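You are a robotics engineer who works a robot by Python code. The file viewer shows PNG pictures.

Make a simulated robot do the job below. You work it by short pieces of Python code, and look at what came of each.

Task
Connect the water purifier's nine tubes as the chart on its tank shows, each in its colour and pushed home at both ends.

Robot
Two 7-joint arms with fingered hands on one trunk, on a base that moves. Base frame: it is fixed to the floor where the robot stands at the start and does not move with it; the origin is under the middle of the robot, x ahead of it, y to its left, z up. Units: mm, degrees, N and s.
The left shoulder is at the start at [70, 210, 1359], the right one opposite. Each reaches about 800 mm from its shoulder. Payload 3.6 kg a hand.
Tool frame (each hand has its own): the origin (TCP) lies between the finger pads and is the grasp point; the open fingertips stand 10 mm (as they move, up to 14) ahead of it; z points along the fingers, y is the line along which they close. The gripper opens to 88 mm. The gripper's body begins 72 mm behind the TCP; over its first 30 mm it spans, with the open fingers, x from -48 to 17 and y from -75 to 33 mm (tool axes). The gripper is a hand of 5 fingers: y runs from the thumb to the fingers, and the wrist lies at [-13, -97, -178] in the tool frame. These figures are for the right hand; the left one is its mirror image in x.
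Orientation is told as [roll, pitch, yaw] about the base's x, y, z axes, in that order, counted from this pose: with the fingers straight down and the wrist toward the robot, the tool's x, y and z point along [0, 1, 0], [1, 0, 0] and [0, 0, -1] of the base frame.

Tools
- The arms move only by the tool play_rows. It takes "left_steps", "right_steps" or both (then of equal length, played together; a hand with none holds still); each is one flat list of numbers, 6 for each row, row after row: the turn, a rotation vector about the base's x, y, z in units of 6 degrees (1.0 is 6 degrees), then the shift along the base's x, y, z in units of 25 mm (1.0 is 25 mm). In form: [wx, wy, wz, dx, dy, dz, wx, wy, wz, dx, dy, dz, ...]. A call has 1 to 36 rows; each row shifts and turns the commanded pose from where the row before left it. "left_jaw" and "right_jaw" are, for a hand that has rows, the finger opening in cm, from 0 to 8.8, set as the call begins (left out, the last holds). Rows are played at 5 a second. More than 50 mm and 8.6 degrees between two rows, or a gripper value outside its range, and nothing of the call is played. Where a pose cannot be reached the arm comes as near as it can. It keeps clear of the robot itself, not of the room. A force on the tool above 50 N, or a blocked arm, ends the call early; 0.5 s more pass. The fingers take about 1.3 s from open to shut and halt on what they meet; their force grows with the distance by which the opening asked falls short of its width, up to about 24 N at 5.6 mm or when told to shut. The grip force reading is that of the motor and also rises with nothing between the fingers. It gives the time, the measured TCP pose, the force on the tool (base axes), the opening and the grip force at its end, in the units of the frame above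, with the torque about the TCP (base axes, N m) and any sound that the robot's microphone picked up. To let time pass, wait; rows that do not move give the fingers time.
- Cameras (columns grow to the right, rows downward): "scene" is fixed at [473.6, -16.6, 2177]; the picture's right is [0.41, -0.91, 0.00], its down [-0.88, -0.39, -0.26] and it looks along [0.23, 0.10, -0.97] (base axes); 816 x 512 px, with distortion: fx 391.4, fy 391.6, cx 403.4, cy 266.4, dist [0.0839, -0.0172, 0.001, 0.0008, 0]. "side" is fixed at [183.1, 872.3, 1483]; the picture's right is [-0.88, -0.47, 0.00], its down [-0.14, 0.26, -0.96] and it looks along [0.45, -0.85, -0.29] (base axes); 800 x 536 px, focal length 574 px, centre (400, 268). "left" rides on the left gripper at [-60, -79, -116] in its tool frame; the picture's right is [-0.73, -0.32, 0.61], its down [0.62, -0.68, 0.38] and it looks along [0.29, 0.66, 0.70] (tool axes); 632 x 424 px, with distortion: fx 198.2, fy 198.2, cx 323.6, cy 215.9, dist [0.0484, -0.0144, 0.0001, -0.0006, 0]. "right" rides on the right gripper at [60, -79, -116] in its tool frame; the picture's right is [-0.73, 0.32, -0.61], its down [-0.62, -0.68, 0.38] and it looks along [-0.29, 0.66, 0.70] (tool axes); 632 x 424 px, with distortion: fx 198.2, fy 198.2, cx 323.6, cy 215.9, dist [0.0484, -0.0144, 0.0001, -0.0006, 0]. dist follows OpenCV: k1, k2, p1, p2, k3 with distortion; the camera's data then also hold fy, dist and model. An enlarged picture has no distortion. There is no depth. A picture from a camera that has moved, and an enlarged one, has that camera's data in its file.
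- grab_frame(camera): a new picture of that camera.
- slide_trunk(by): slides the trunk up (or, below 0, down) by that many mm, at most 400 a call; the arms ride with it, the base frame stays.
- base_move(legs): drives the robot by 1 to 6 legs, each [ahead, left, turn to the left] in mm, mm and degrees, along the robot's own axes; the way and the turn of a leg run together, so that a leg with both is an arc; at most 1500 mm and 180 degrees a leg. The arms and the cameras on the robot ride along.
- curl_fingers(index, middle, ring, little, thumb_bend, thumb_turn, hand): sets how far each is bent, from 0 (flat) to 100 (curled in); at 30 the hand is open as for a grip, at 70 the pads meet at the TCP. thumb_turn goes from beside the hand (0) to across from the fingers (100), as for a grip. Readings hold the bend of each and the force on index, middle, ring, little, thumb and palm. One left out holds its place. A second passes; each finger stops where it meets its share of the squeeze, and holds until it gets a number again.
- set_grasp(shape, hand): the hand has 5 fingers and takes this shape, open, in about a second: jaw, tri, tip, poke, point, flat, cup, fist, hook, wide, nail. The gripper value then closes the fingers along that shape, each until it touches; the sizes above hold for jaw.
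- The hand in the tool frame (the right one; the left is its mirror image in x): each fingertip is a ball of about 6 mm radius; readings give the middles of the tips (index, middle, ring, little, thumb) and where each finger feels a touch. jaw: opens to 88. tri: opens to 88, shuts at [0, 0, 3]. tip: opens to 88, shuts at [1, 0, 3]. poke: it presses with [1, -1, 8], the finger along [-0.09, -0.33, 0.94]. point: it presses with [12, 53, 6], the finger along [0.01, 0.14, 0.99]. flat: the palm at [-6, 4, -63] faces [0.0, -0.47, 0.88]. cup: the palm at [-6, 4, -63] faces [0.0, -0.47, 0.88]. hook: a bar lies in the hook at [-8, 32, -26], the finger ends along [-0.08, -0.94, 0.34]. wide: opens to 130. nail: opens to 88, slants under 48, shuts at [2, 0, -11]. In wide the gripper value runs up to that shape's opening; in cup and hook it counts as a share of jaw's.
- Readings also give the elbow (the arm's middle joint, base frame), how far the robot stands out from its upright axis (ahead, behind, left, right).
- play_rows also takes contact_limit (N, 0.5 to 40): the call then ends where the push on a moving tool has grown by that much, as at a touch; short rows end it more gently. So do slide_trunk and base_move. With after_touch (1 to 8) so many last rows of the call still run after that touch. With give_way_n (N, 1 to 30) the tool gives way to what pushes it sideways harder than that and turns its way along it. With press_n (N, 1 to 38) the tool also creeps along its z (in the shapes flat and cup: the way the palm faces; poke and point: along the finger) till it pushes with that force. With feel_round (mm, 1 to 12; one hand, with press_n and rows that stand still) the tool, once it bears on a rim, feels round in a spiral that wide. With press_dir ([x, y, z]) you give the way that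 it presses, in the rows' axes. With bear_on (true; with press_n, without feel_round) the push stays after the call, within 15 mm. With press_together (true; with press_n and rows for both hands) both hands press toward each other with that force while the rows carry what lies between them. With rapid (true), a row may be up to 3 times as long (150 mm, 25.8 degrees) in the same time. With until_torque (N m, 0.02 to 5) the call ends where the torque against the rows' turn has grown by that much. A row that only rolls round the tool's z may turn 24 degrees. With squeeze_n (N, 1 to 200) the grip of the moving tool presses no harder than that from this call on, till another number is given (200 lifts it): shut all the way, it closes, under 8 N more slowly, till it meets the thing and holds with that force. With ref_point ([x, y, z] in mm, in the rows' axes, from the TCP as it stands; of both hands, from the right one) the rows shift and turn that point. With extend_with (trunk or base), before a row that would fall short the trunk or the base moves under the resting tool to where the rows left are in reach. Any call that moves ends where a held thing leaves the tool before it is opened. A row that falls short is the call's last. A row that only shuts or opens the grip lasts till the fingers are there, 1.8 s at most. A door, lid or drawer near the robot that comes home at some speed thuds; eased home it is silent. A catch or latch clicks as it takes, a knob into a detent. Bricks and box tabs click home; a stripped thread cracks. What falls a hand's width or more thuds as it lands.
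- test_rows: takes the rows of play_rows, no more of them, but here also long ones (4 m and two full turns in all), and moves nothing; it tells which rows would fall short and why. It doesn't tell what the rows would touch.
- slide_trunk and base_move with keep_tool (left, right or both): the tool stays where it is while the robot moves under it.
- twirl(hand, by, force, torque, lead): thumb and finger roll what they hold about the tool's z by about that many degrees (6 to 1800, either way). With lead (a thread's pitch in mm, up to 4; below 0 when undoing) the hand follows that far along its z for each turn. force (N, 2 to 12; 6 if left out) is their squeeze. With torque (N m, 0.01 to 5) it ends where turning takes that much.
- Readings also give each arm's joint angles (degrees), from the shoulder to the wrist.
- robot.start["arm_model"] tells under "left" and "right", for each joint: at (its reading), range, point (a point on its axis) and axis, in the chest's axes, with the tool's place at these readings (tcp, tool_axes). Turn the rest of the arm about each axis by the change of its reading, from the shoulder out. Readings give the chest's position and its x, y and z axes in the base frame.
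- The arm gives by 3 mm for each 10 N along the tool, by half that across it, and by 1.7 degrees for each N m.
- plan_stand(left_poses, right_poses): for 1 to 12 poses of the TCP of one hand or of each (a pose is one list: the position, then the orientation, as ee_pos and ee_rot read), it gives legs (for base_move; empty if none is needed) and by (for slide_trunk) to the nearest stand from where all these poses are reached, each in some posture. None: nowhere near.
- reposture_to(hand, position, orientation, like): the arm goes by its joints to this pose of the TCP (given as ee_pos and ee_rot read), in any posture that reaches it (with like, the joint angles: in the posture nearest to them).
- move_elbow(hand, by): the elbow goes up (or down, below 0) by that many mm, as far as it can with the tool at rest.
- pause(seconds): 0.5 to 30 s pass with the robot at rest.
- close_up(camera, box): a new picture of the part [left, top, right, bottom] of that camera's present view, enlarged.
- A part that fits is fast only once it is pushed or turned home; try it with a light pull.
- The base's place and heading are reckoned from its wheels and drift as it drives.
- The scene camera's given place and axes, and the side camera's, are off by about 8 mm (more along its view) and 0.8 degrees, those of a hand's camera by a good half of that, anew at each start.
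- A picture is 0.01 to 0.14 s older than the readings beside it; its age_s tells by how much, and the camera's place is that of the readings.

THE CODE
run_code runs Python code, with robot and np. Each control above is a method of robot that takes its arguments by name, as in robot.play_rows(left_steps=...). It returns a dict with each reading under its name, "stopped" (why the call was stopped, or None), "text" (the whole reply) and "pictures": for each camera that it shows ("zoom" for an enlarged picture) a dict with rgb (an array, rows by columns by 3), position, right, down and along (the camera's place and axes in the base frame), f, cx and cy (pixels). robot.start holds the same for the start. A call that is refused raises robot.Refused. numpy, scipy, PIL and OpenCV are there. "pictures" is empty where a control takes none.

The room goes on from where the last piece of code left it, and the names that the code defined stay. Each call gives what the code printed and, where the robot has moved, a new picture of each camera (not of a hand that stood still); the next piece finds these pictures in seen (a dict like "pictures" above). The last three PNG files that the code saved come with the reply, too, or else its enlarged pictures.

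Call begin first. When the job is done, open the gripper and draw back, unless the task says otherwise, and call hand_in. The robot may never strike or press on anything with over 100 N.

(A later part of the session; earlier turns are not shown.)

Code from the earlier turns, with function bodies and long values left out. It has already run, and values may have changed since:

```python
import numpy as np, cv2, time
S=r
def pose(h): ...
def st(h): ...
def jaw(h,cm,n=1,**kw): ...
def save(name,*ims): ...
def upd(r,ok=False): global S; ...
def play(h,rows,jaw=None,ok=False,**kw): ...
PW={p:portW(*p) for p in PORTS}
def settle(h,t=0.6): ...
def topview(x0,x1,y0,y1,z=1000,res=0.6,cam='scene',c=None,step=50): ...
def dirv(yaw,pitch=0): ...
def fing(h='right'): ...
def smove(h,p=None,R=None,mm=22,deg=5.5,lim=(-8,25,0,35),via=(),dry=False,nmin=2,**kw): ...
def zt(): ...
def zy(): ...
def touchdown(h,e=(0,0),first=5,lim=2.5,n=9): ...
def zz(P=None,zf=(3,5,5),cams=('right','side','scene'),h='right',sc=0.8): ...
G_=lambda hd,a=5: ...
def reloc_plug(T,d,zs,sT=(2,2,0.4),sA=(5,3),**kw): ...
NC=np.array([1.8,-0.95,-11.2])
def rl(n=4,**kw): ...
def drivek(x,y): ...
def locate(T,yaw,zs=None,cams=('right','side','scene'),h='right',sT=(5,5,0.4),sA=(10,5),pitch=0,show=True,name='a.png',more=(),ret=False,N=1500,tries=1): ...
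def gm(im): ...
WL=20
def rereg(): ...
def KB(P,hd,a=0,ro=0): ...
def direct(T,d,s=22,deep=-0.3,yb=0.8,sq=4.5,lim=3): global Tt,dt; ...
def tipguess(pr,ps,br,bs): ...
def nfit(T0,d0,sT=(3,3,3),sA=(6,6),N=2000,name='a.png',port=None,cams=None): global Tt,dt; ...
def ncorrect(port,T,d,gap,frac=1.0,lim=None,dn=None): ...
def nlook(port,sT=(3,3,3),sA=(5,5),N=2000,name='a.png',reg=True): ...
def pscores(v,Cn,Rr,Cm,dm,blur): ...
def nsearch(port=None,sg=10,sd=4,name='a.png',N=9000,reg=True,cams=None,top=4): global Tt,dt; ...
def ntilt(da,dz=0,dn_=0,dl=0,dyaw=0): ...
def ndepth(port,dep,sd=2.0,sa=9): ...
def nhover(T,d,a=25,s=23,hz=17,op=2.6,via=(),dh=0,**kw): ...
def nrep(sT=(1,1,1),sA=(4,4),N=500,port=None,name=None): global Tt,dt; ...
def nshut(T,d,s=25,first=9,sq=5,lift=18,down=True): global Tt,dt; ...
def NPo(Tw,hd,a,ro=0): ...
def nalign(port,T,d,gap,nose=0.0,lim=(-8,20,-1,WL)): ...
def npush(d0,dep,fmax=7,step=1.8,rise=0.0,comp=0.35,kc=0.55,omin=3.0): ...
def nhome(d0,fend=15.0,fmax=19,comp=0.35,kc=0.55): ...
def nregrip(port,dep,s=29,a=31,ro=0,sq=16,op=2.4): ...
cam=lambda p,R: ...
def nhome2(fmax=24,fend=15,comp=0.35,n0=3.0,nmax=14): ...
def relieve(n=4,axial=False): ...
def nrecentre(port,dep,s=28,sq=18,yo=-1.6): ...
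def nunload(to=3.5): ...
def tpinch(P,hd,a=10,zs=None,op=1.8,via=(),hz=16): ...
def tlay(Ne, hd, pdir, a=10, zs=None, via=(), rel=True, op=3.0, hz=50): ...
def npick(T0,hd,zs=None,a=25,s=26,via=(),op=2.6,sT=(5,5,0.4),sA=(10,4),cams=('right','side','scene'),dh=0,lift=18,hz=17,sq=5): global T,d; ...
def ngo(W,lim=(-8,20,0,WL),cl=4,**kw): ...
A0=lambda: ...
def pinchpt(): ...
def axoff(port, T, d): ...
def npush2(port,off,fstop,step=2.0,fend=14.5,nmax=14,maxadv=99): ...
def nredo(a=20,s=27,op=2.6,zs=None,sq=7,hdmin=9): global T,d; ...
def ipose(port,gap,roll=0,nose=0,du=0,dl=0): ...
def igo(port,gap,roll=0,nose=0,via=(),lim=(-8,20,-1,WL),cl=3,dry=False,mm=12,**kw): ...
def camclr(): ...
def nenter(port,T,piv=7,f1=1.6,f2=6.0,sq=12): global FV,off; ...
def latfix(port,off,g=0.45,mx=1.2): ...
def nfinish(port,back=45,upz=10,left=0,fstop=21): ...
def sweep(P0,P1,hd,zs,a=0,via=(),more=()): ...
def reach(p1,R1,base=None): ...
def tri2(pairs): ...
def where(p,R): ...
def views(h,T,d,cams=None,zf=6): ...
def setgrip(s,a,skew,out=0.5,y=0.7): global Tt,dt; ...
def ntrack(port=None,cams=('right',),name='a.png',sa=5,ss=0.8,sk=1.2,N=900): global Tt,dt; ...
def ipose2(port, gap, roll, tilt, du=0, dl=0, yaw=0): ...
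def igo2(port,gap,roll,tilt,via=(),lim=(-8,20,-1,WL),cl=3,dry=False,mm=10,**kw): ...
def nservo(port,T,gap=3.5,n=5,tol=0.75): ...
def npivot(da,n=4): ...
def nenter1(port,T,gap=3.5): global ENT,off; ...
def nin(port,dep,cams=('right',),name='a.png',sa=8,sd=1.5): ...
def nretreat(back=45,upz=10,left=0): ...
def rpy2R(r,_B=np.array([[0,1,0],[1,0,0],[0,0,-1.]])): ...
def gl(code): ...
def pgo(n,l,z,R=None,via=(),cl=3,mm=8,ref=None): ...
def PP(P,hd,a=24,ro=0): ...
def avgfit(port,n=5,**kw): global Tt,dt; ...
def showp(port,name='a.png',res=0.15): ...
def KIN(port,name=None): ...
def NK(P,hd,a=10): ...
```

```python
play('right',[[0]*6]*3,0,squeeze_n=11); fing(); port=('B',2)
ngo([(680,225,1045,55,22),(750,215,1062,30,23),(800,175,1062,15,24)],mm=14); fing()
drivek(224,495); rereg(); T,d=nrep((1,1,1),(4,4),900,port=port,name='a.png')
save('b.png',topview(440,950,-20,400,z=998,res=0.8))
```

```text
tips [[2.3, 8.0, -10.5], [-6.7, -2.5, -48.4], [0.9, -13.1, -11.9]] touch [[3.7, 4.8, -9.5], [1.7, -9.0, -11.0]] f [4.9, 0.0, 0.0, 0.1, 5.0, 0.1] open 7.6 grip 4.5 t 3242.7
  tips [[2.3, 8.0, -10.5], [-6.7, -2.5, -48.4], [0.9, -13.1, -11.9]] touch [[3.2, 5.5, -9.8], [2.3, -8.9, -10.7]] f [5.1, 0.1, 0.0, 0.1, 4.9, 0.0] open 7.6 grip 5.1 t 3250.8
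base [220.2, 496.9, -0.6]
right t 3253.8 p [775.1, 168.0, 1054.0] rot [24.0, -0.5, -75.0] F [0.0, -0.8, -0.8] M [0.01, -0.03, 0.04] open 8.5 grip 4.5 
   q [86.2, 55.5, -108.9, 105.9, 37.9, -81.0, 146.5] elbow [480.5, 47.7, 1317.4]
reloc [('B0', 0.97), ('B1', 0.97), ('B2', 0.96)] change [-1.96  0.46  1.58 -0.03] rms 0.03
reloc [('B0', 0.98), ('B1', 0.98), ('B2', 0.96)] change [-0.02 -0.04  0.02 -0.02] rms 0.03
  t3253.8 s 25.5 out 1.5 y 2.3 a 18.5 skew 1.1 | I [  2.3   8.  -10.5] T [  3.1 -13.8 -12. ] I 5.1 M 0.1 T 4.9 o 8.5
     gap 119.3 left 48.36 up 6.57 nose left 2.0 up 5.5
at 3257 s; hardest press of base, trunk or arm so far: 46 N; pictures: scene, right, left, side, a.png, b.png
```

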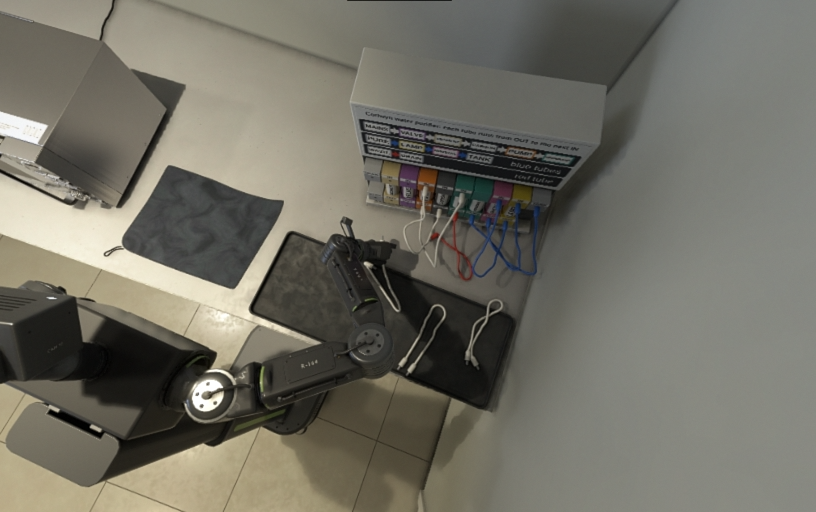

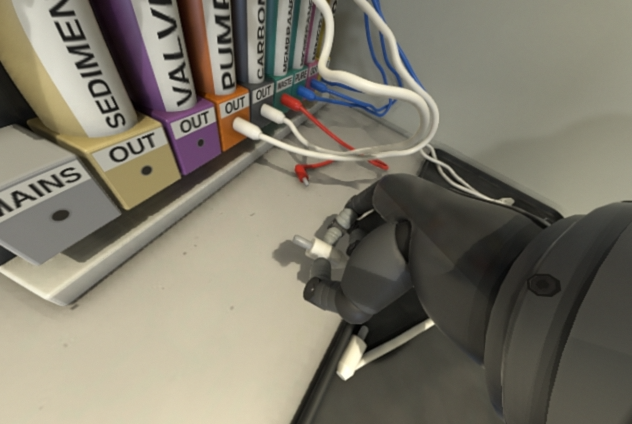

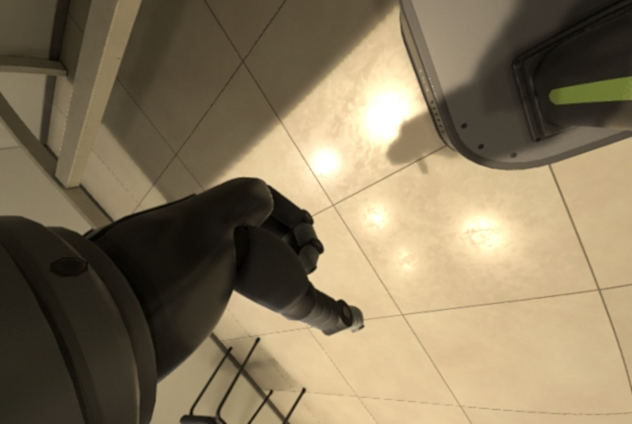

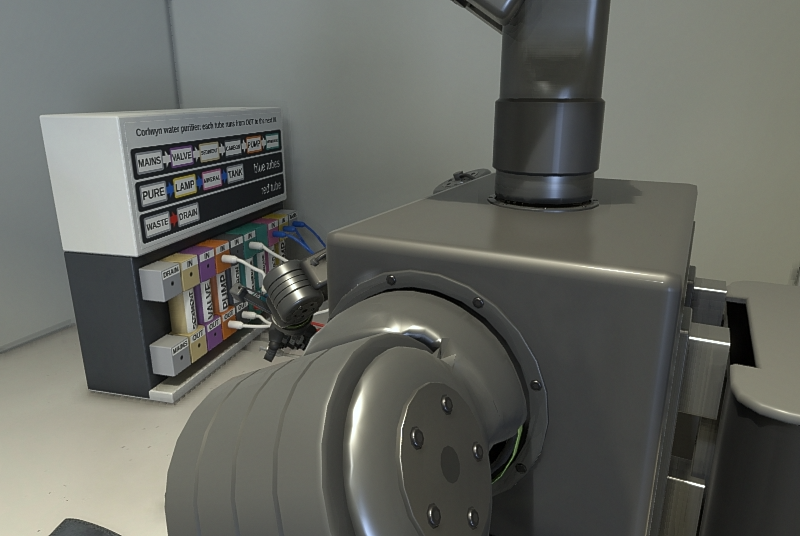

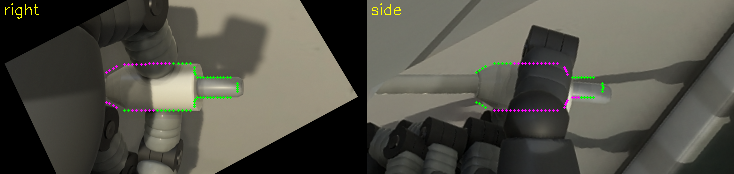

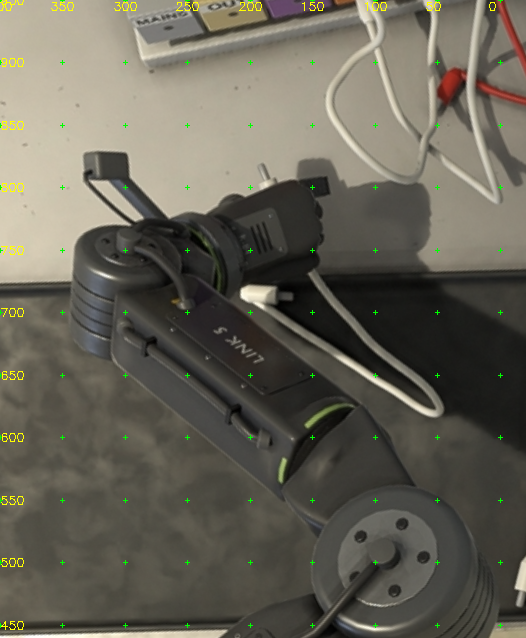

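```python
CAMS=('right','side','scene'); T,d=nrep((1.5,1.5,1.5),(6,4),1500,port=port,name='a.png'); T,d=nrep((1,1,1),(4,3),900,port=port,name='a.png')
for ro in (0,-10,-20,-30):
    for tl in (A0(),28):
        p1,R1=ipose2(port,-13,ro,tl); print(ro,round(tl),where(p1,R1),reach(p1,R1)[:45],'|',reach(*ipose2(port,60,ro,tl))[:45])
```

```text
t3253.8 s 26.6 out 1.9 y 2.0 a 7.5 skew -7.3 | I [  2.3   8.  -10.5] T [  3.1 -13.8 -12. ] I 5.1 M 0.1 T 4.9 o 8.5
     gap 119.0 left 52.58 up 11.34 nose left 10.3 up 16.3
  t3253.8 s 26.6 out 1.9 y 2.0 a 6.9 skew -7.6 | I [  2.3   8.  -10.5] T [  3.1 -13.8 -12. ] I 5.1 M 0.1 T 4.9 o 8.5
     gap 119.1 left 52.73 up 11.58 nose left 10.7 up 16.9
0 7 cam clr -60 col 0.43 up 121 | wrist clr -16 col -0.00 up 166 | base clr -9 col 0.85 up 108 | thumb clr 1 col 1.33 up 39 mg 11 q [87, 13, -133, 26, 90, -70, 108] E [5 | mg 9 q [100, 31, -135, 68, 78, -72, 131] E [5
0 28 cam clr -16 col 0.32 up 120 | wrist clr 39 col -0.15 up 132 | base clr 26 col 0.76 up 81 | thumb clr 12 col 1.30 up 25 mg 19 q [90, 28, -125, 59, 58, -62, 146] E [5 | mg 13 q [97, 41, -129, 84, 50, -68, 158] E [5
-10 7 cam clr -60 col 0.04 up 106 | wrist clr -16 col -0.55 up 146 | base clr -9 col 0.49 up 97 | thumb clr 1 col 1.21 up 32 mg 8 q [87, 11, -135, 29, 80, -73, 117] E [58 | mg 6 q [101, 26, -141, 69, 73, -75, 138] E [5
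-10 28 cam clr -16 col -0.08 up 104 | wrist clr 39 col -0.57 up 112 | base clr 26 col 0.49 up 69 | thumb clr 12 col 1.22 up 19 mg 15 q [91, 24, -132, 58, 53, -66, 152] E [5 | mg 8 q [98, 35, -136, 84, 46, -73, 164] E [54
-20 7 cam clr -60 col -0.30 up 87 | wrist clr -16 col -1.01 up 122 | base clr -9 col 0.18 up 82 | thumb clr 1 col 1.11 up 25 mg 6 q [85, 7, -141, 28, 76, -75, 122] E [588 | mg 0 q [100, 20, -147, 69, 70, -79, 145] E [5
-20 28 cam clr -16 col -0.41 up 84 | wrist clr 39 col -0.92 up 88 | base clr 26 col 0.28 up 55 | thumb clr 12 col 1.17 up 12 mg 13 q [42, 2, -3, 56, -54, -68, 100] E [513 | mg 3 q [98, 29, -143, 82, 44, -78, 169] E [56
-30 7 cam clr -60 col -0.57 up 66 | wrist clr -16 col -1.39 up 94 | base clr -9 col -0.08 up 65 | thumb clr 1 col 1.04 up 17 mg 3 q [79, 3, -141, 19, 66, -78, 123] E [582 | none
-30 28 cam clr -16 col -0.66 up 62 | wrist clr 39 col -1.18 up 61 | base clr 26 col 0.11 up 39 | thumb clr 12 col 1.14 up 5 mg 16 q [41, 0, -3, 53, -67, -65, 106] E [510 | none
at 3264 s; hardest press of base, trunk or arm so far: 46 N; pictures: a.png
```

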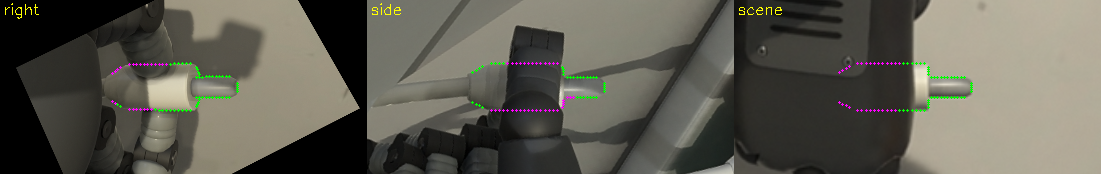

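```python
for by,cz in ((497,1399),(560,1339),(560,1399),(620,1339),(620,1399)):
    for ro in (-18,-25):
        o=[]
        for gap,tl in ((60,22),(4,20),(-13,24)):
            o.append(reach(*ipose2(port,gap,ro,tl),[224,by,0,cz])[:44])
        print(by,cz,ro,o)
for ro in (-18,-22,-25):
    for gap,tl in ((-4,18),(-4,22),(-13,24)): print(ro,gap,tl,where(*ipose2(port,gap,ro,tl)))
save('a.png',*zz(PW['B',0]+[10,0,60],zf=(2.5,4,5),sc=0.95))
```

```text
497 1399 -18 ['mg 9 q [26, 2, 2, 75, -52, -72, 92] E [457, ', 'mg 11 q [40, 1, 0, 52, -54, -70, 99] E [515,', 'mg 16 q [42, 2, -1, 47, -56, -65, 105] E [52']
497 1399 -25 ['mg 12 q [25, 1, 1, 72, -61, -69, 96] E [453,', 'mg 13 q [40, 0, -1, 49, -63, -68, 104] E [51', 'mg 17 q [43, 0, -1, 43, -65, -64, 110] E [52']
560 1339 -18 ['mg 7 q [97, 40, -138, 81, 43, -74, 156] E [5', 'mg 16 q [43, 0, 16, 61, -58, -65, 82] E [524', 'mg 20 q [44, 1, 15, 56, -58, -61, 87] E [529']
560 1339 -25 ['mg 2 q [96, 37, -141, 80, 40, -79, 159] E [5', 'mg 17 q [41, 1, 12, 60, -63, -64, 88] E [518', 'mg 21 q [43, 2, 11, 55, -64, -60, 93] E [524']
560 1399 -18 ['mg 21 q [29, 0, 17, 72, -54, -60, 83] E [467', 'mg 23 q [42, 1, 18, 50, -63, -58, 92] E [523', 'mg 26 q [44, 3, 13, 44, -62, -55, 99] E [530']
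560 1399 -25 ['mg 22 q [27, 1, 13, 70, -62, -59, 90] E [460', 'mg 23 q [41, 1, 14, 47, -70, -58, 100] E [51', 'mg 26 q [44, 3, 9, 41, -69, -55, 107] E [528']
620 1339 -18 ['mg 12 q [95, 47, -135, 76, 39, -68, 150] E [', 'mg 25 q [47, 2, 29, 55, -62, -56, 76] E [538', 'mg 27 q [48, 4, 24, 51, -60, -53, 83] E [540']
620 1339 -25 ['mg 8 q [94, 44, -138, 75, 35, -73, 154] E [5', 'mg 26 q [44, 4, 22, 55, -66, -55, 84] E [528', 'mg 28 q [45, 6, 17, 50, -64, -53, 91] E [532']
620 1399 -18 ['mg 27 q [32, 4, 24, 67, -52, -54, 79] E [479', 'mg 29 q [46, 6, 23, 43, -63, -52, 90] E [533', 'mg 32 q [48, 10, 14, 35, -59, -49, 100] E [5']
620 1399 -25 ['mg 28 q [30, 5, 20, 65, -60, -51, 87] E [471', 'mg 29 q [45, 6, 19, 41, -72, -51, 99] E [529', 'mg 30 q [48, 11, 6, 32, -65, -50, 110] E [53']
-18 -4 18 cam clr -28 col -0.31 up 92 | wrist clr 24 col -0.91 up 111 | base clr 20 col 0.27 up 72 | thumb clr 16 col 1.15 up 20
-18 -4 22 cam clr -19 col -0.33 up 91 | wrist clr 34 col -0.90 up 104 | base clr 26 col 0.28 up 67 | thumb clr 19 col 1.16 up 18
-18 -13 24 cam clr -24 col -0.33 up 90 | wrist clr 30 col -0.88 up 100 | base clr 20 col 0.29 up 64 | thumb clr 11 col 1.17 up 16
-22 -4 18 cam clr -28 col -0.43 up 83 | wrist clr 24 col -1.06 up 101 | base clr 20 col 0.17 up 66 | thumb clr 16 col 1.12 up 17
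-22 -4 22 cam clr -19 col -0.45 up 82 | wrist clr 34 col -1.03 up 94 | base clr 26 col 0.19 up 61 | thumb clr 19 col 1.14 up 15
-22 -13 24 cam clr -24 col -0.45 up 82 | wrist clr 30 col -1.02 up 90 | base clr 20 col 0.21 up 58 | thumb clr 11 col 1.15 up 13
-25 -4 18 cam clr -28 col -0.51 up 77 | wrist clr 24 col -1.16 up 93 | base clr 20 col 0.10 up 61 | thumb clr 16 col 1.11 up 15
-25 -4 22 cam clr -19 col -0.53 up 76 | wrist clr 34 col -1.13 up 86 | base clr 26 col 0.13 up 56 | thumb clr 19 col 1.12 up 12
-25 -13 24 cam clr -24 col -0.54 up 75 | wrist clr 30 col -1.11 up 82 | base clr 20 col 0.15 up 53 | thumb clr 11 col 1.13 up 11
at 3268 s; hardest press of base, trunk or arm so far: 46 N; pictures: a.png
```

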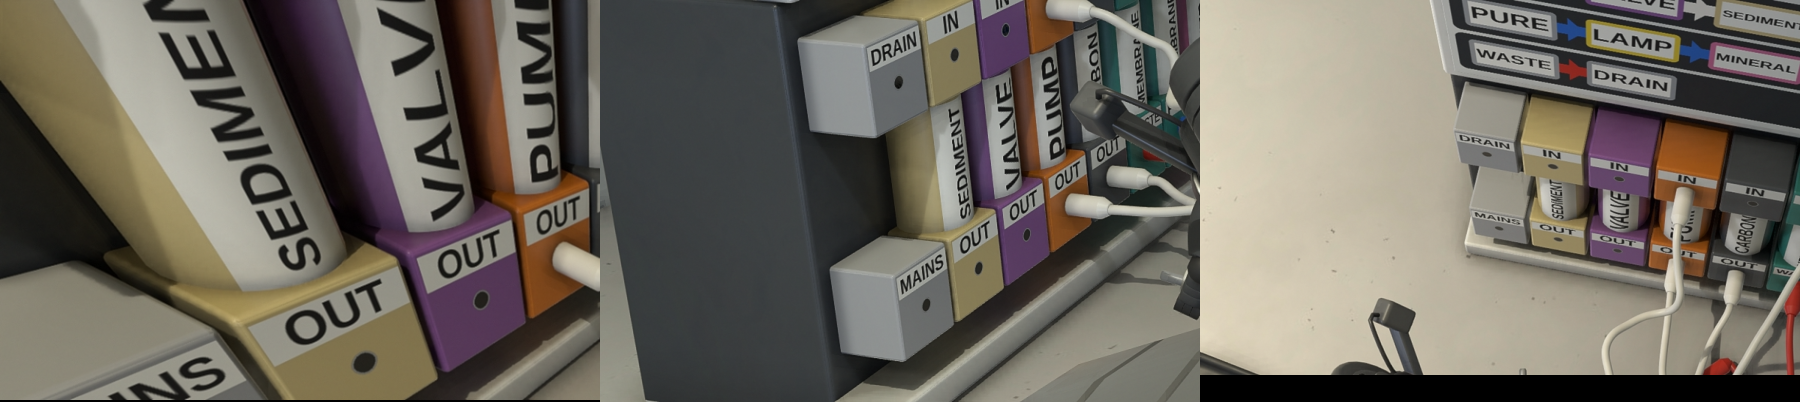

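```python
drivek(223,565); rereg(); CAMS=('right','scene')
igo2(port,45,-22,21,dry=True,dl=8)
igo2(port,45,-22,21,dl=8); st('right'); rl(); T,d=nrep((1,1,1),(6,4),1200,port=port,name='a.png')
```

```text
base [220.4, 564.0, -0.8]
right t 3274.7 p [776.1, 163.4, 1053.7] rot [23.9, -0.4, -75.0] F [0.0, 0.0, 0.4] M [0.01, 0.05, 0.02] open 7.7 grip 4.1 
   q [86.9, 63.7, -109.7, 103.1, 37.1, -72.8, 139.5] elbow [445.6, 84.8, 1324.4]
reloc [('B0', 0.97), ('B1', 0.97), ('B2', 0.95)] change [ 0.06 -1.44  0.64  0.01] rms 0.02
reloc [('B0', 0.97), ('B1', 0.97), ('B2', 0.95)] change [ 0.   -0.01 -0.01 -0.  ] rms 0.02
   cam clr 28 col -0.60 up 83 | wrist clr 81 col -1.20 up 96 | base clr 74 col 0.03 up 62 | thumb clr 67 col 0.97 up 15
rows 11 clear [ 53.85  88.4   27.51 328.64] margin 1 [  89.19   37.62 -126.31   73.72   37.05  -80.    149.73] [ 542.55  175.28 1319.31] every row is in reach
   cam clr 28 col -0.60 up 83 | wrist clr 81 col -1.20 up 96 | base clr 74 col 0.03 up 62 | thumb clr 67 col 0.97 up 15
right t 3279.1 p [853.9, 137.6, 1046.6] rot [24.4, -22.0, -86.3] F [0.2, 0.3, -0.3] M [0.0, 0.04, 0.02] open 8.4 grip 4.5 
   q [87.5, 39.3, -122.6, 74.6, 34.3, -81.3, 148.6] elbow [538.8, 172.2, 1314.7]
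reloc [('B0', 0.94), ('B1', 0.95), ('B2', 0.92)] change [-1.04 -1.34 -0.65 -0.03] rms 0.04
  t3279.1 s 25.6 out 2.7 y 2.0 a -4.5 skew -5.5 | I [  2.3   8.  -10.5] T [  1.8 -13.  -12.1] I 5.1 M 0.1 T 5.2 o 8.4
     gap 48.0 left 10.83 up 5.42 nose left 8.2 up 24.3
at 3279 s; hardest press of base, trunk or arm so far: 46 N; pictures: scene, right, left, side, a.png
```

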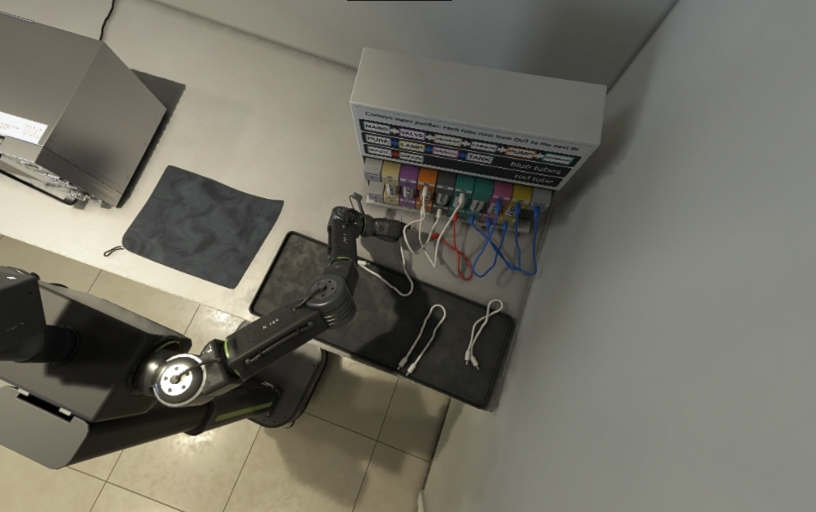

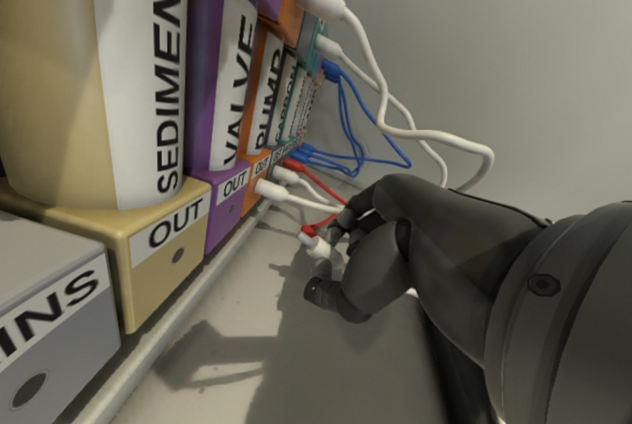

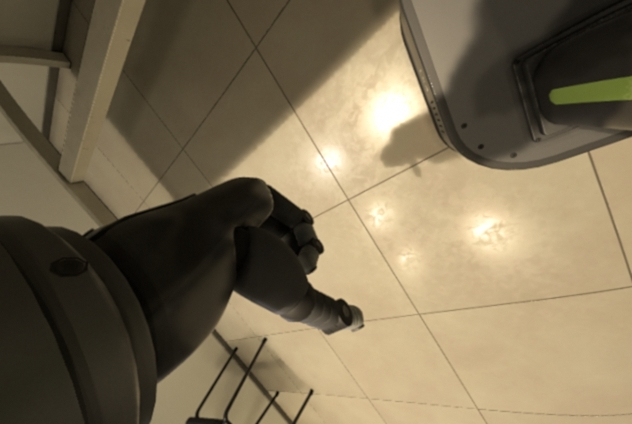

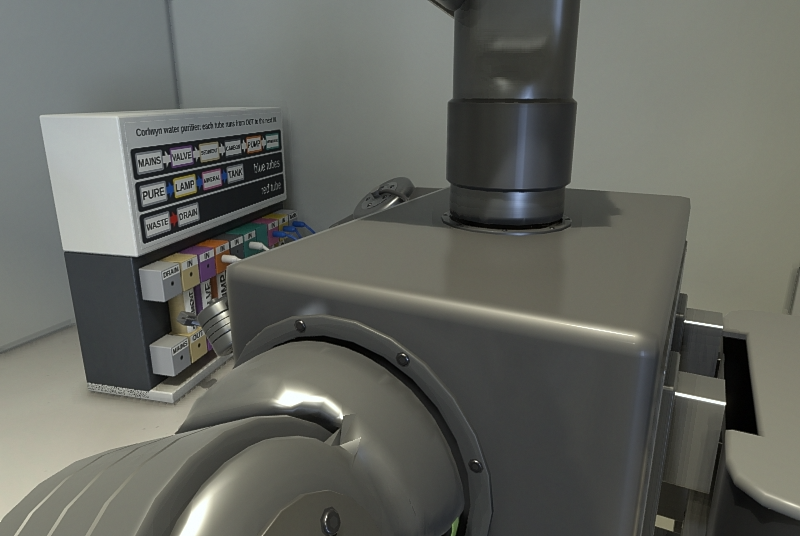

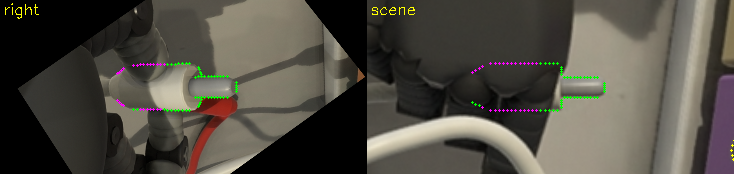

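```python
K=[PP([830,175,1055],14,22),PP([808,198,1030],16,23),PP([808,198,1013],16,23)]
smove('right',*K[-1],via=K[:-1],mm=12,contact_limit=3,lim=(-8,20,-3,WL)); settle('right',0.5)
save('b.png',*zz([810,195,1005],zf=(3,5,5),cams=('right','scene'),sc=0.95))
touchdown('right',(0,0),first=6,lim=2.0,n=10); p,R=pose('right'); print(pinchpt(),zt(),S['right_finger forces'],[x for x in S.get('right_touch',[]) if x]); fing()
save('a.png',*zz([810,195,1000],zf=(3,5,5),cams=('right','scene'),sc=0.95))
```

```text
>> stopped in row 8 (right hand): the force on the tool changed by as much as was asked; the commanded pose now lies on the row's line, as far along as the tool got
[809.38 198.97 999.94] 989.1860081813005 [6.0, 0.0, 0.0, 0.0, 5.8, 0.0] [[2.5, 5.7, -9.0], [4.1, -9.3, -9.2]]
  tips [[3.1, 7.9, -10.3], [-7.4, -2.1, -48.7], [2.2, -12.7, -11.6]] touch [[2.5, 5.7, -9.0], [4.1, -9.3, -9.2]] f [6.0, 0.0, 0.0, 0.0, 5.8, 0.0] open 7.6 grip 6.0 t 3287.5
at 3288 s; hardest press of base, trunk or arm so far: 46 N; pictures: scene, right, side, b.png, a.png
```

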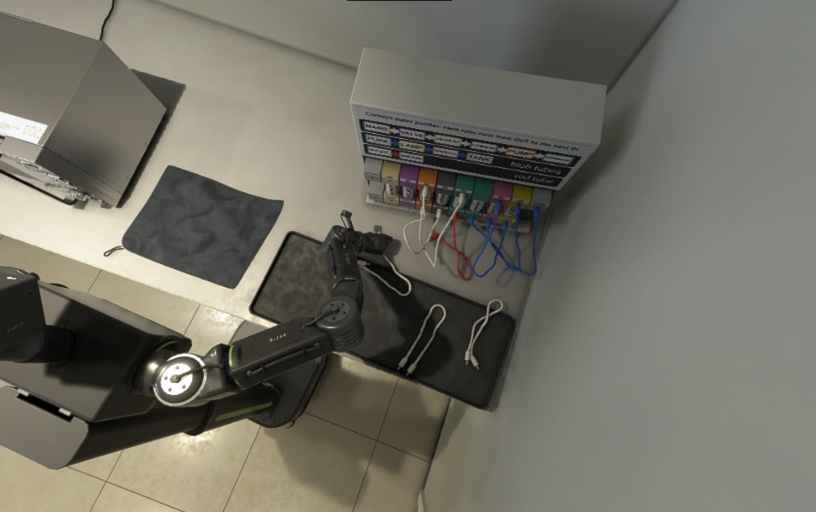

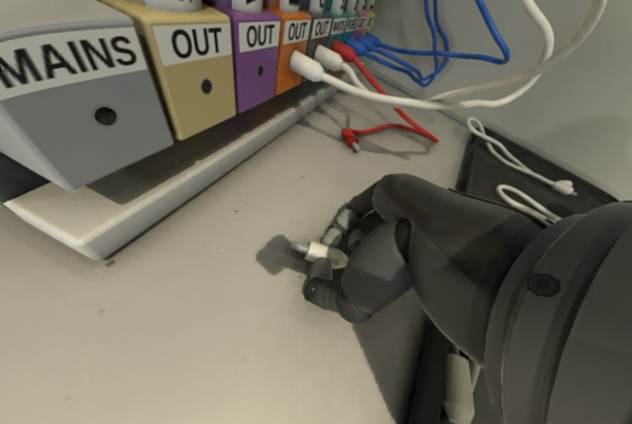

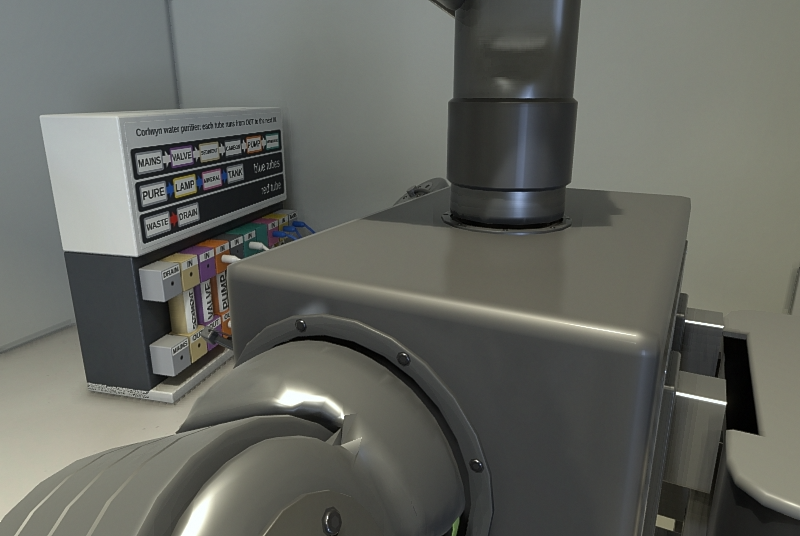

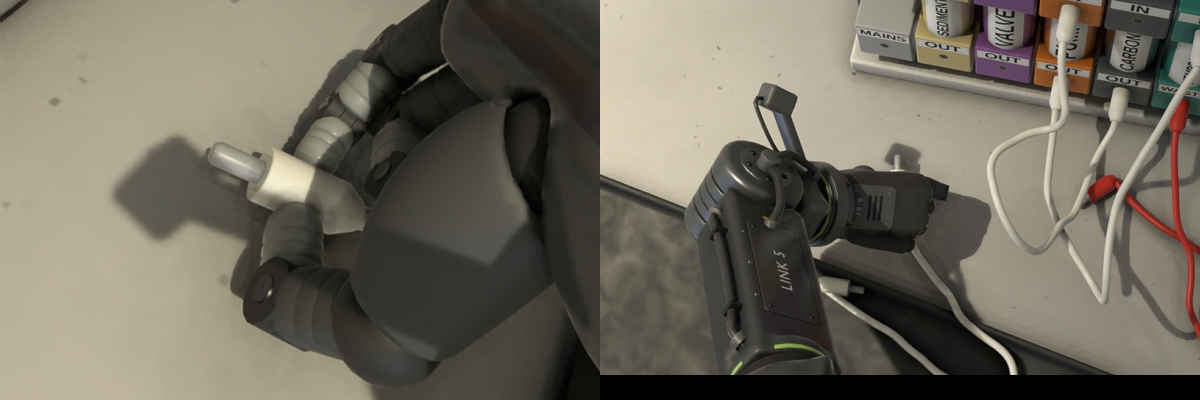

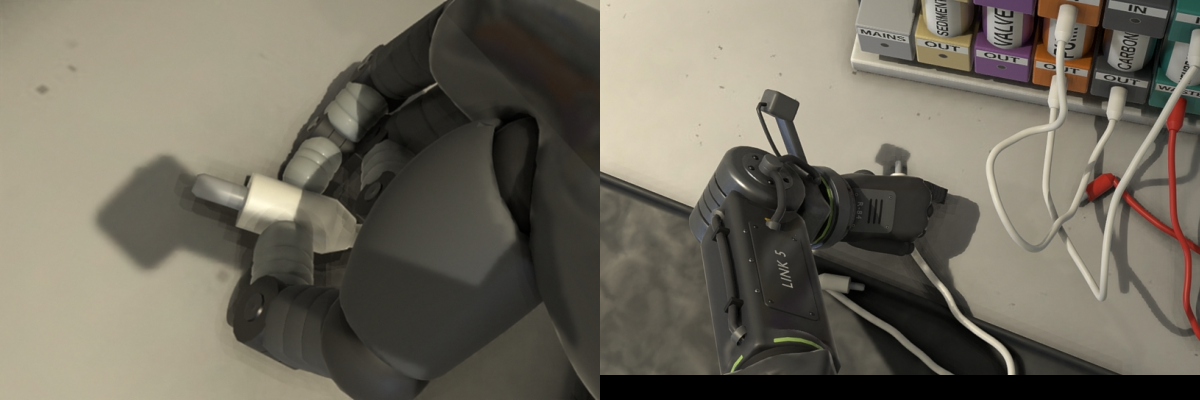

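```python
jaw('right',2.0,3); touchdown('right',(0,0),first=1,lim=2.0,n=6); p,R=pose('right'); print(p+R@NC,S['right_finger forces'],[x for x in S.get('right_touch',[]) if x])
T,d=locate(p+R@NC+dirv(20)*26,20,zt(),cams=('right',),sT=(4,2,0.4),sA=(7,2),name='a.png',N=2500); print('s',(T-(p+R@NC))@d)
save('b.png',*zz([810,195,1000],zf=(3,5,5),cams=('right','scene'),sc=0.95))
```

```text
>> stopped in row 4 (right hand): the force on the tool changed by as much as was asked; the commanded pose now lies on the row's line, as far along as the tool got
[810.13 196.63 998.34] [0.0, 0.7, 0.0, 0.1, 0.2, 0.1] [[-6.9, 3.2, -19.9]]
fit T [826.05 211.37 998.76] d [0.73 0.68 0.07] yaw 42.8 pitch 4.2 ['right 53/54/77']
s 21.666193735995073
at 3290 s; hardest press of base, trunk or arm so far: 46 N; pictures: scene, right, side, a.png, b.png
```

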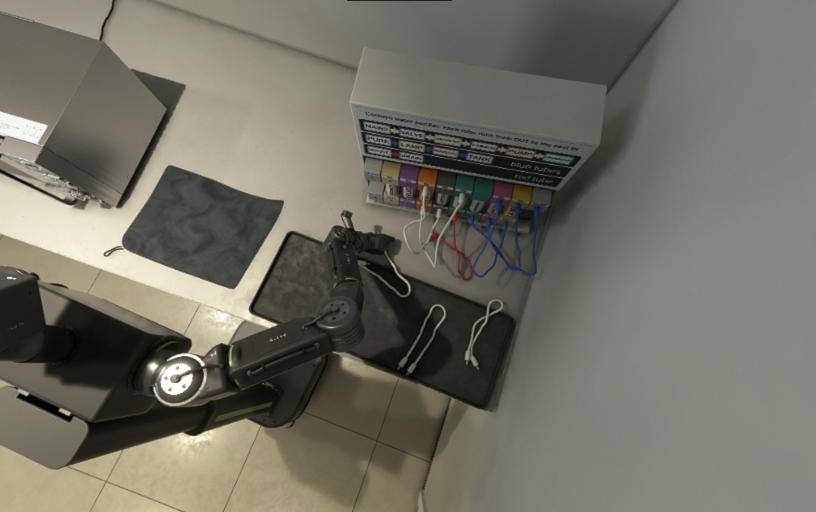

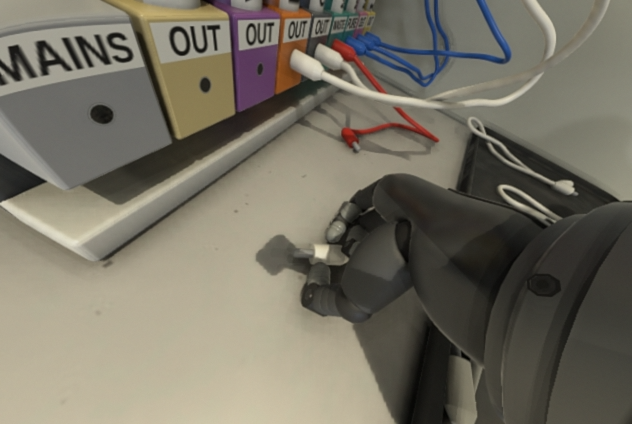

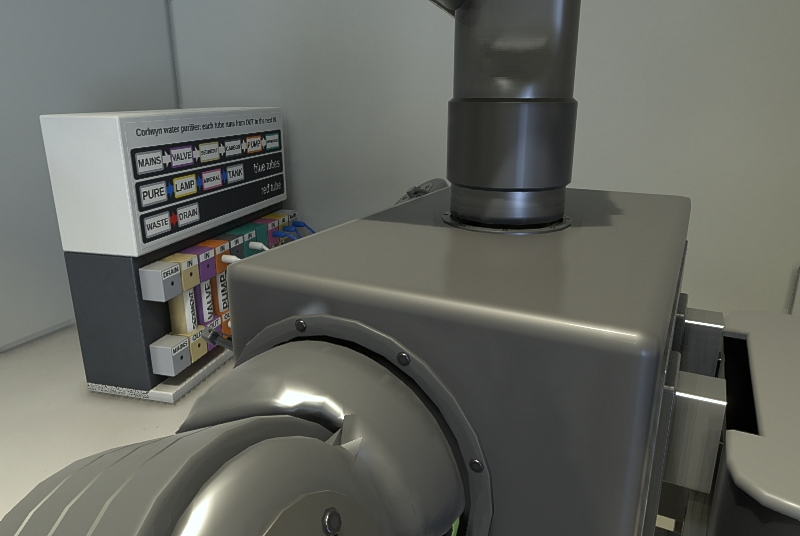

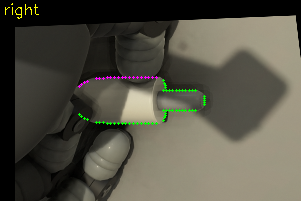

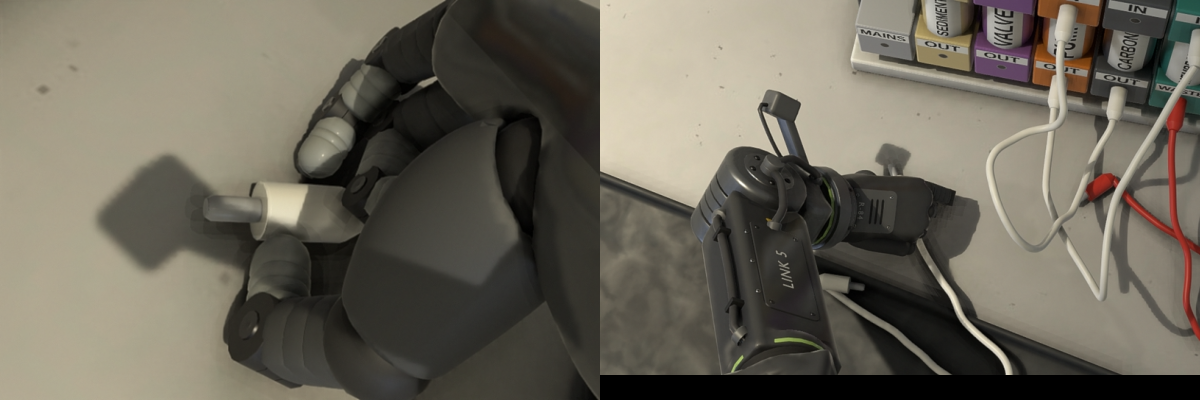

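```python
jaw('right',2.4,2); p,R=pose('right'); smove('right',p+[0,0,24],mm=10,contact_limit=3,ok=True); settle('right',0.5)
T,d=locate(T,43,zt(),cams=('right','scene'),sT=(4,4,0.4),sA=(10,3),name='a.png',N=2500)
save('b.png',*zz([810,195,1000],zf=(3,5,5),cams=('right','scene'),sc=0.95))
```

```text
fit T [824.42 216.62 995.54] d [ 0.65  0.76 -0.05] yaw 49.6 pitch -2.7 ['right 44/44/77', 'scene 2/3/73']
at 3293 s; hardest press of base, trunk or arm so far: 46 N; pictures: scene, right, side, a.png, b.png
```

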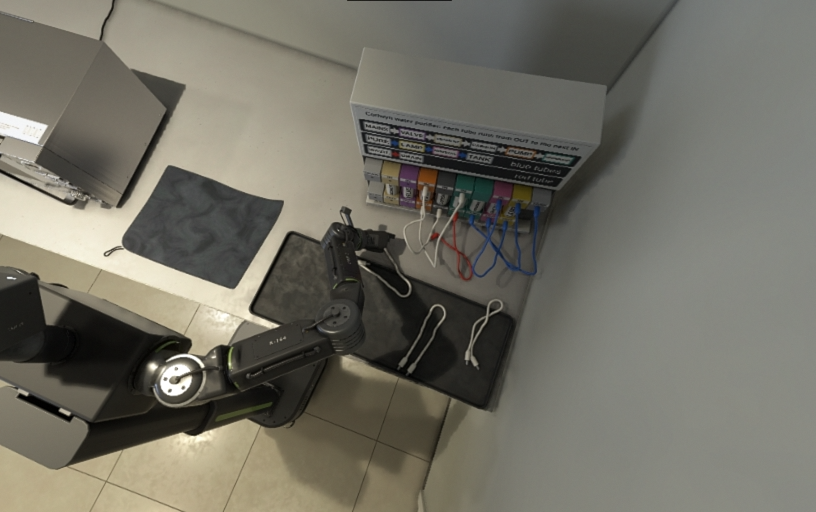

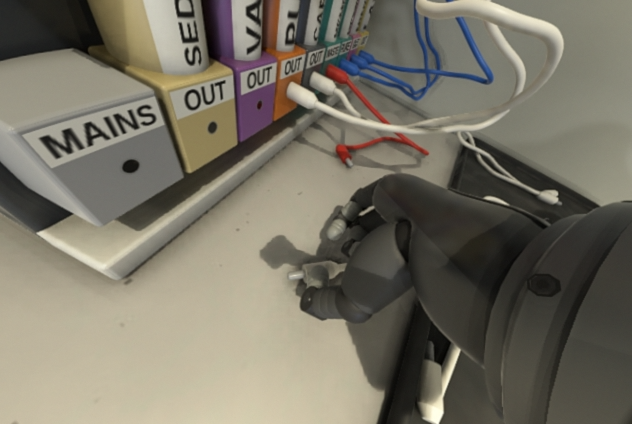

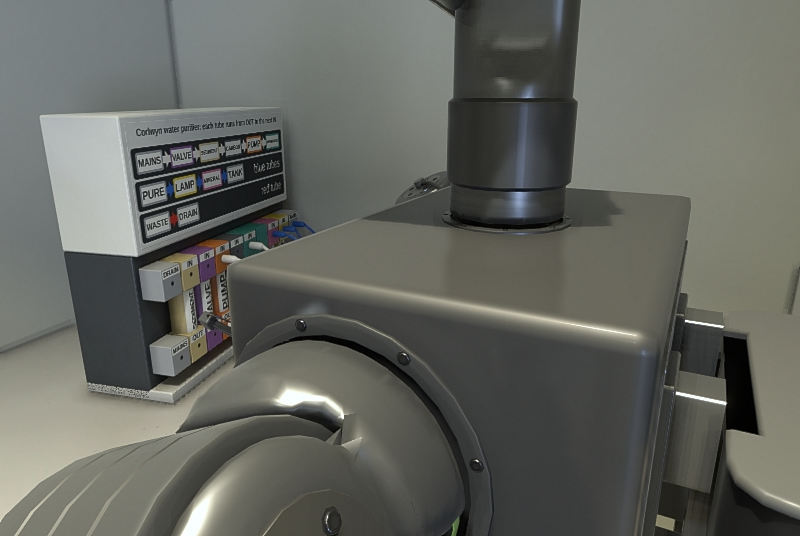

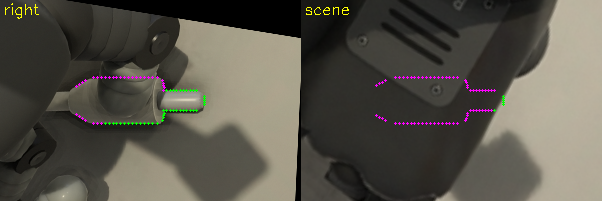

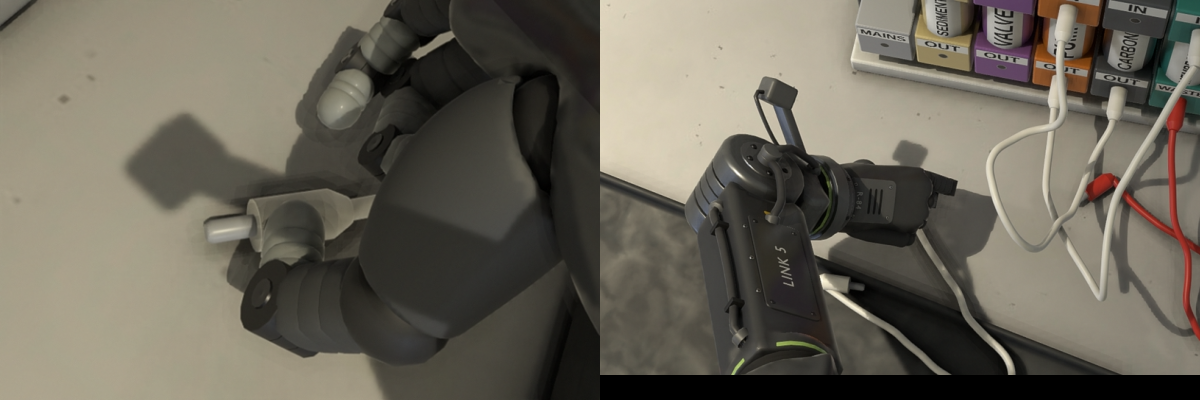

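```python
CAMS=('right','scene')
nhover(T,d,a=20,s=27,op=2.4,hz=16,contact_limit=3); settle('right',0.5)
T,d=reloc_plug(T,d,zt(),cams=('right',),name=None)
p,R=pose('right'); C0=T-d*27; e=C0-(p+R@NC); touchdown('right',e[:2],first=8,lim=2.2)
p,R=pose('right'); print('NC',p+R@NC-C0,S['right_finger forces'],[x for x in S.get('right_touch',[]) if x])
T,d=locate(T,np.degrees(np.arctan2(d[1],d[0])),zt(),cams=('right',),sT=(3,2,0.4),sA=(6,2),name='b.png',N=2000); print('s',(T-(p+R@NC))@d)
T,d=nshut(T,d,s=27,sq=8,lift=0,down=False)
play('right',[[0]*6]*3,0,squeeze_n=12,press_n=3,press_dir=[0,0,-1]); fing()
play('right',[[0,0,0,0,0,6/25]]*3+[[0]*6]*2); fing(); T,d=nrep((1.5,1.5,1.5),(5,5),1200,name='a.png')
```

```text
fit T [823.8  215.88 996.15] d [0.63 0.77 0.  ] yaw 50.7 pitch 0.0 ['right 55/59/77']
  >> stopped in row 9 (right hand): the force on the tool changed by as much as was asked; the commanded pose now lies on the row's line, as far along as the tool got
NC [0.17 0.72 1.29] [0.1, 0.0, 0.1, 0.1, 0.4, 0.0] [[-2.0, -16.2, -5.7]]
fit T [824.83 216.58 996.18] d [0.63 0.78 0.  ] yaw 51.1 pitch 0.1 ['right 60/64/77']
s 27.52542692928874
  NC-C [-0.99  0.13  1.29] touch [[-2.0, -16.2, -5.7]] [0.1, 0.0, 0.1, 0.1, 0.4, 0.0]
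  tips [[3.2, 9.1, -10.5], [-7.1, -1.4, -49.0], [1.9, -12.4, -11.8]] touch [[2.0, 6.6, -10.1], [1.7, -9.4, -11.0]] f [8.4, 0.0, 0.0, 0.0, 8.4, 0.1] open 8.5 grip 8.2 t 3301.4
  t3301.4 s 24.9 out 0.4 y 2.2 a 14.2 skew -6.7 | I [  3.2   9.1 -10.5] T [  1.9 -12.4 -11.8] I 8.4 M 0.0 T 8.4 o 8.5
  tips [[2.6, 8.4, -10.9], [-7.1, -1.4, -49.0], [1.6, -11.7, -12.3]] touch [[3.0, 5.0, -10.7], [0.3, -9.0, -10.8]] f [11.3, 0.0, 0.0, 0.1, 13.9, 0.1] open 8.5 grip 11.9 t 3302.4
  tips [[2.6, 8.4, -10.9], [-7.1, -1.4, -49.0], [1.6, -11.7, -12.3]] touch [[3.2, 4.7, -10.7], [2.2, -9.1, -12.4]] f [10.8, 0.0, 0.1, 0.0, 10.9, 0.0] open 8.3 grip 12.6 t 3303.5
  t3303.5 s 23.8 out 3.0 y 2.0 a 16.4 skew -5.5 | I [  2.6   8.4 -10.9] T [  1.6 -11.7 -12.3] I 10.8 M 0.0 T 10.9 o 8.3
at 3304 s; hardest press of base, trunk or arm so far: 46 N; pictures: scene, right, side, b.png, a.png
```

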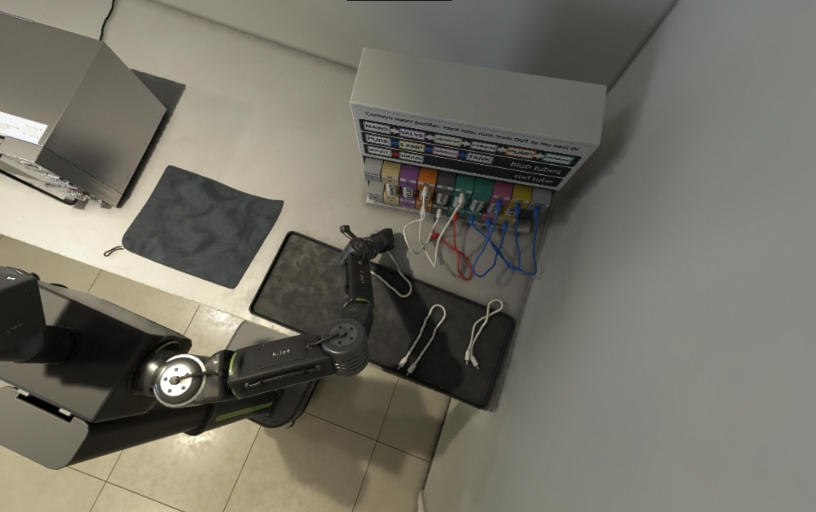

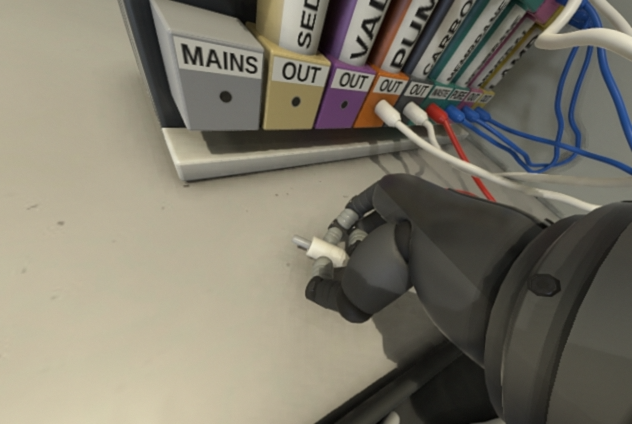

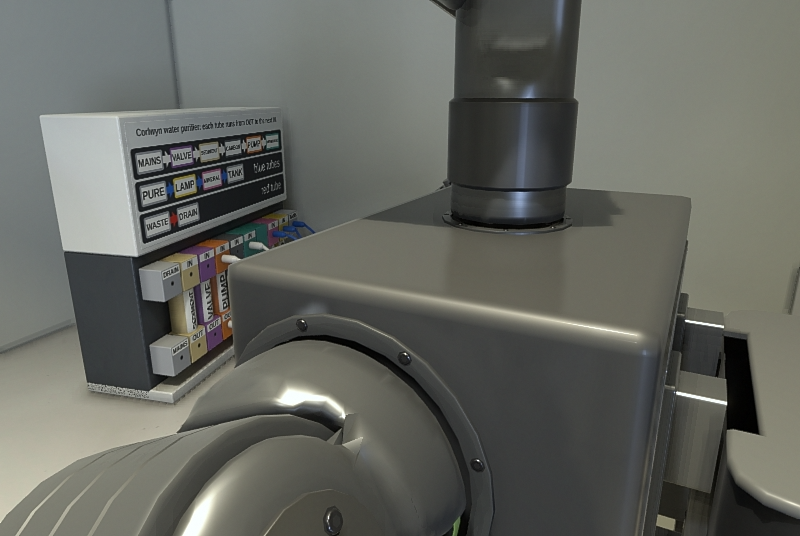

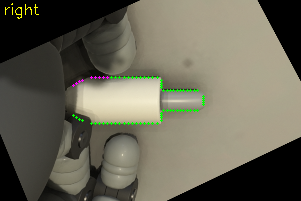

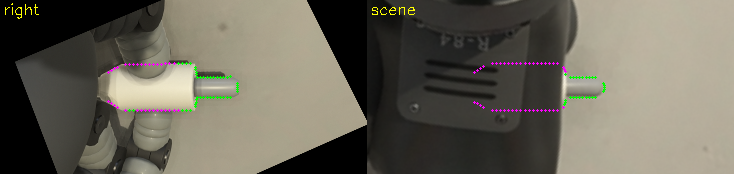

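```python
igo2(port,45,-22,22,dl=4,via=[PP([815,185,1045],28,21),PP([835,160,1058],14,22,-12)]); st('right'); rl(); fing(); T,d=nrep((1,1,1),(5,4),1200,port=port,name='a.png')
```

```text
cam clr 30 col -0.61 up 87 | wrist clr 84 col -1.13 up 99 | base clr 74 col 0.08 up 66 | thumb clr 66 col 1.00 up 19
right t 3309.0 p [856.7, 133.0, 1050.3] rot [24.3, -22.0, -83.8] F [0.2, 0.7, 0.1] M [0.01, 0.01, 0.01] open 8.2 grip 11.9 
   q [86.5, 41.8, -119.7, 76.0, 30.9, -80.1, 146.0] elbow [527.6, 159.9, 1310.9]
reloc [('B0', 0.89), ('B1', 0.98), ('B2', 0.95)] change [ 1.14  0.34 -0.68 -0.04] rms 0.11
  tips [[2.6, 8.4, -10.9], [-7.1, -1.4, -49.0], [2.7, -11.8, -12.4]] touch [[3.1, 4.9, -10.6], [2.0, -9.5, -12.0]] f [10.9, 0.0, 0.0, 0.0, 10.8, 0.1] open 8.2 grip 11.9 t 3309.0
  t3309.0 s 25.2 out 3.6 y 2.2 a 21.7 skew 0.8 | I [  2.6   8.4 -10.9] T [  2.7 -11.8 -12.4] I 10.9 M 0.0 T 10.8 o 8.2
     gap 46.6 left -1.57 up 0.20 nose left -5.5 up 2.7
at 3309 s; hardest press of base, trunk or arm so far: 46 N; pictures: scene, right, side, a.png
```

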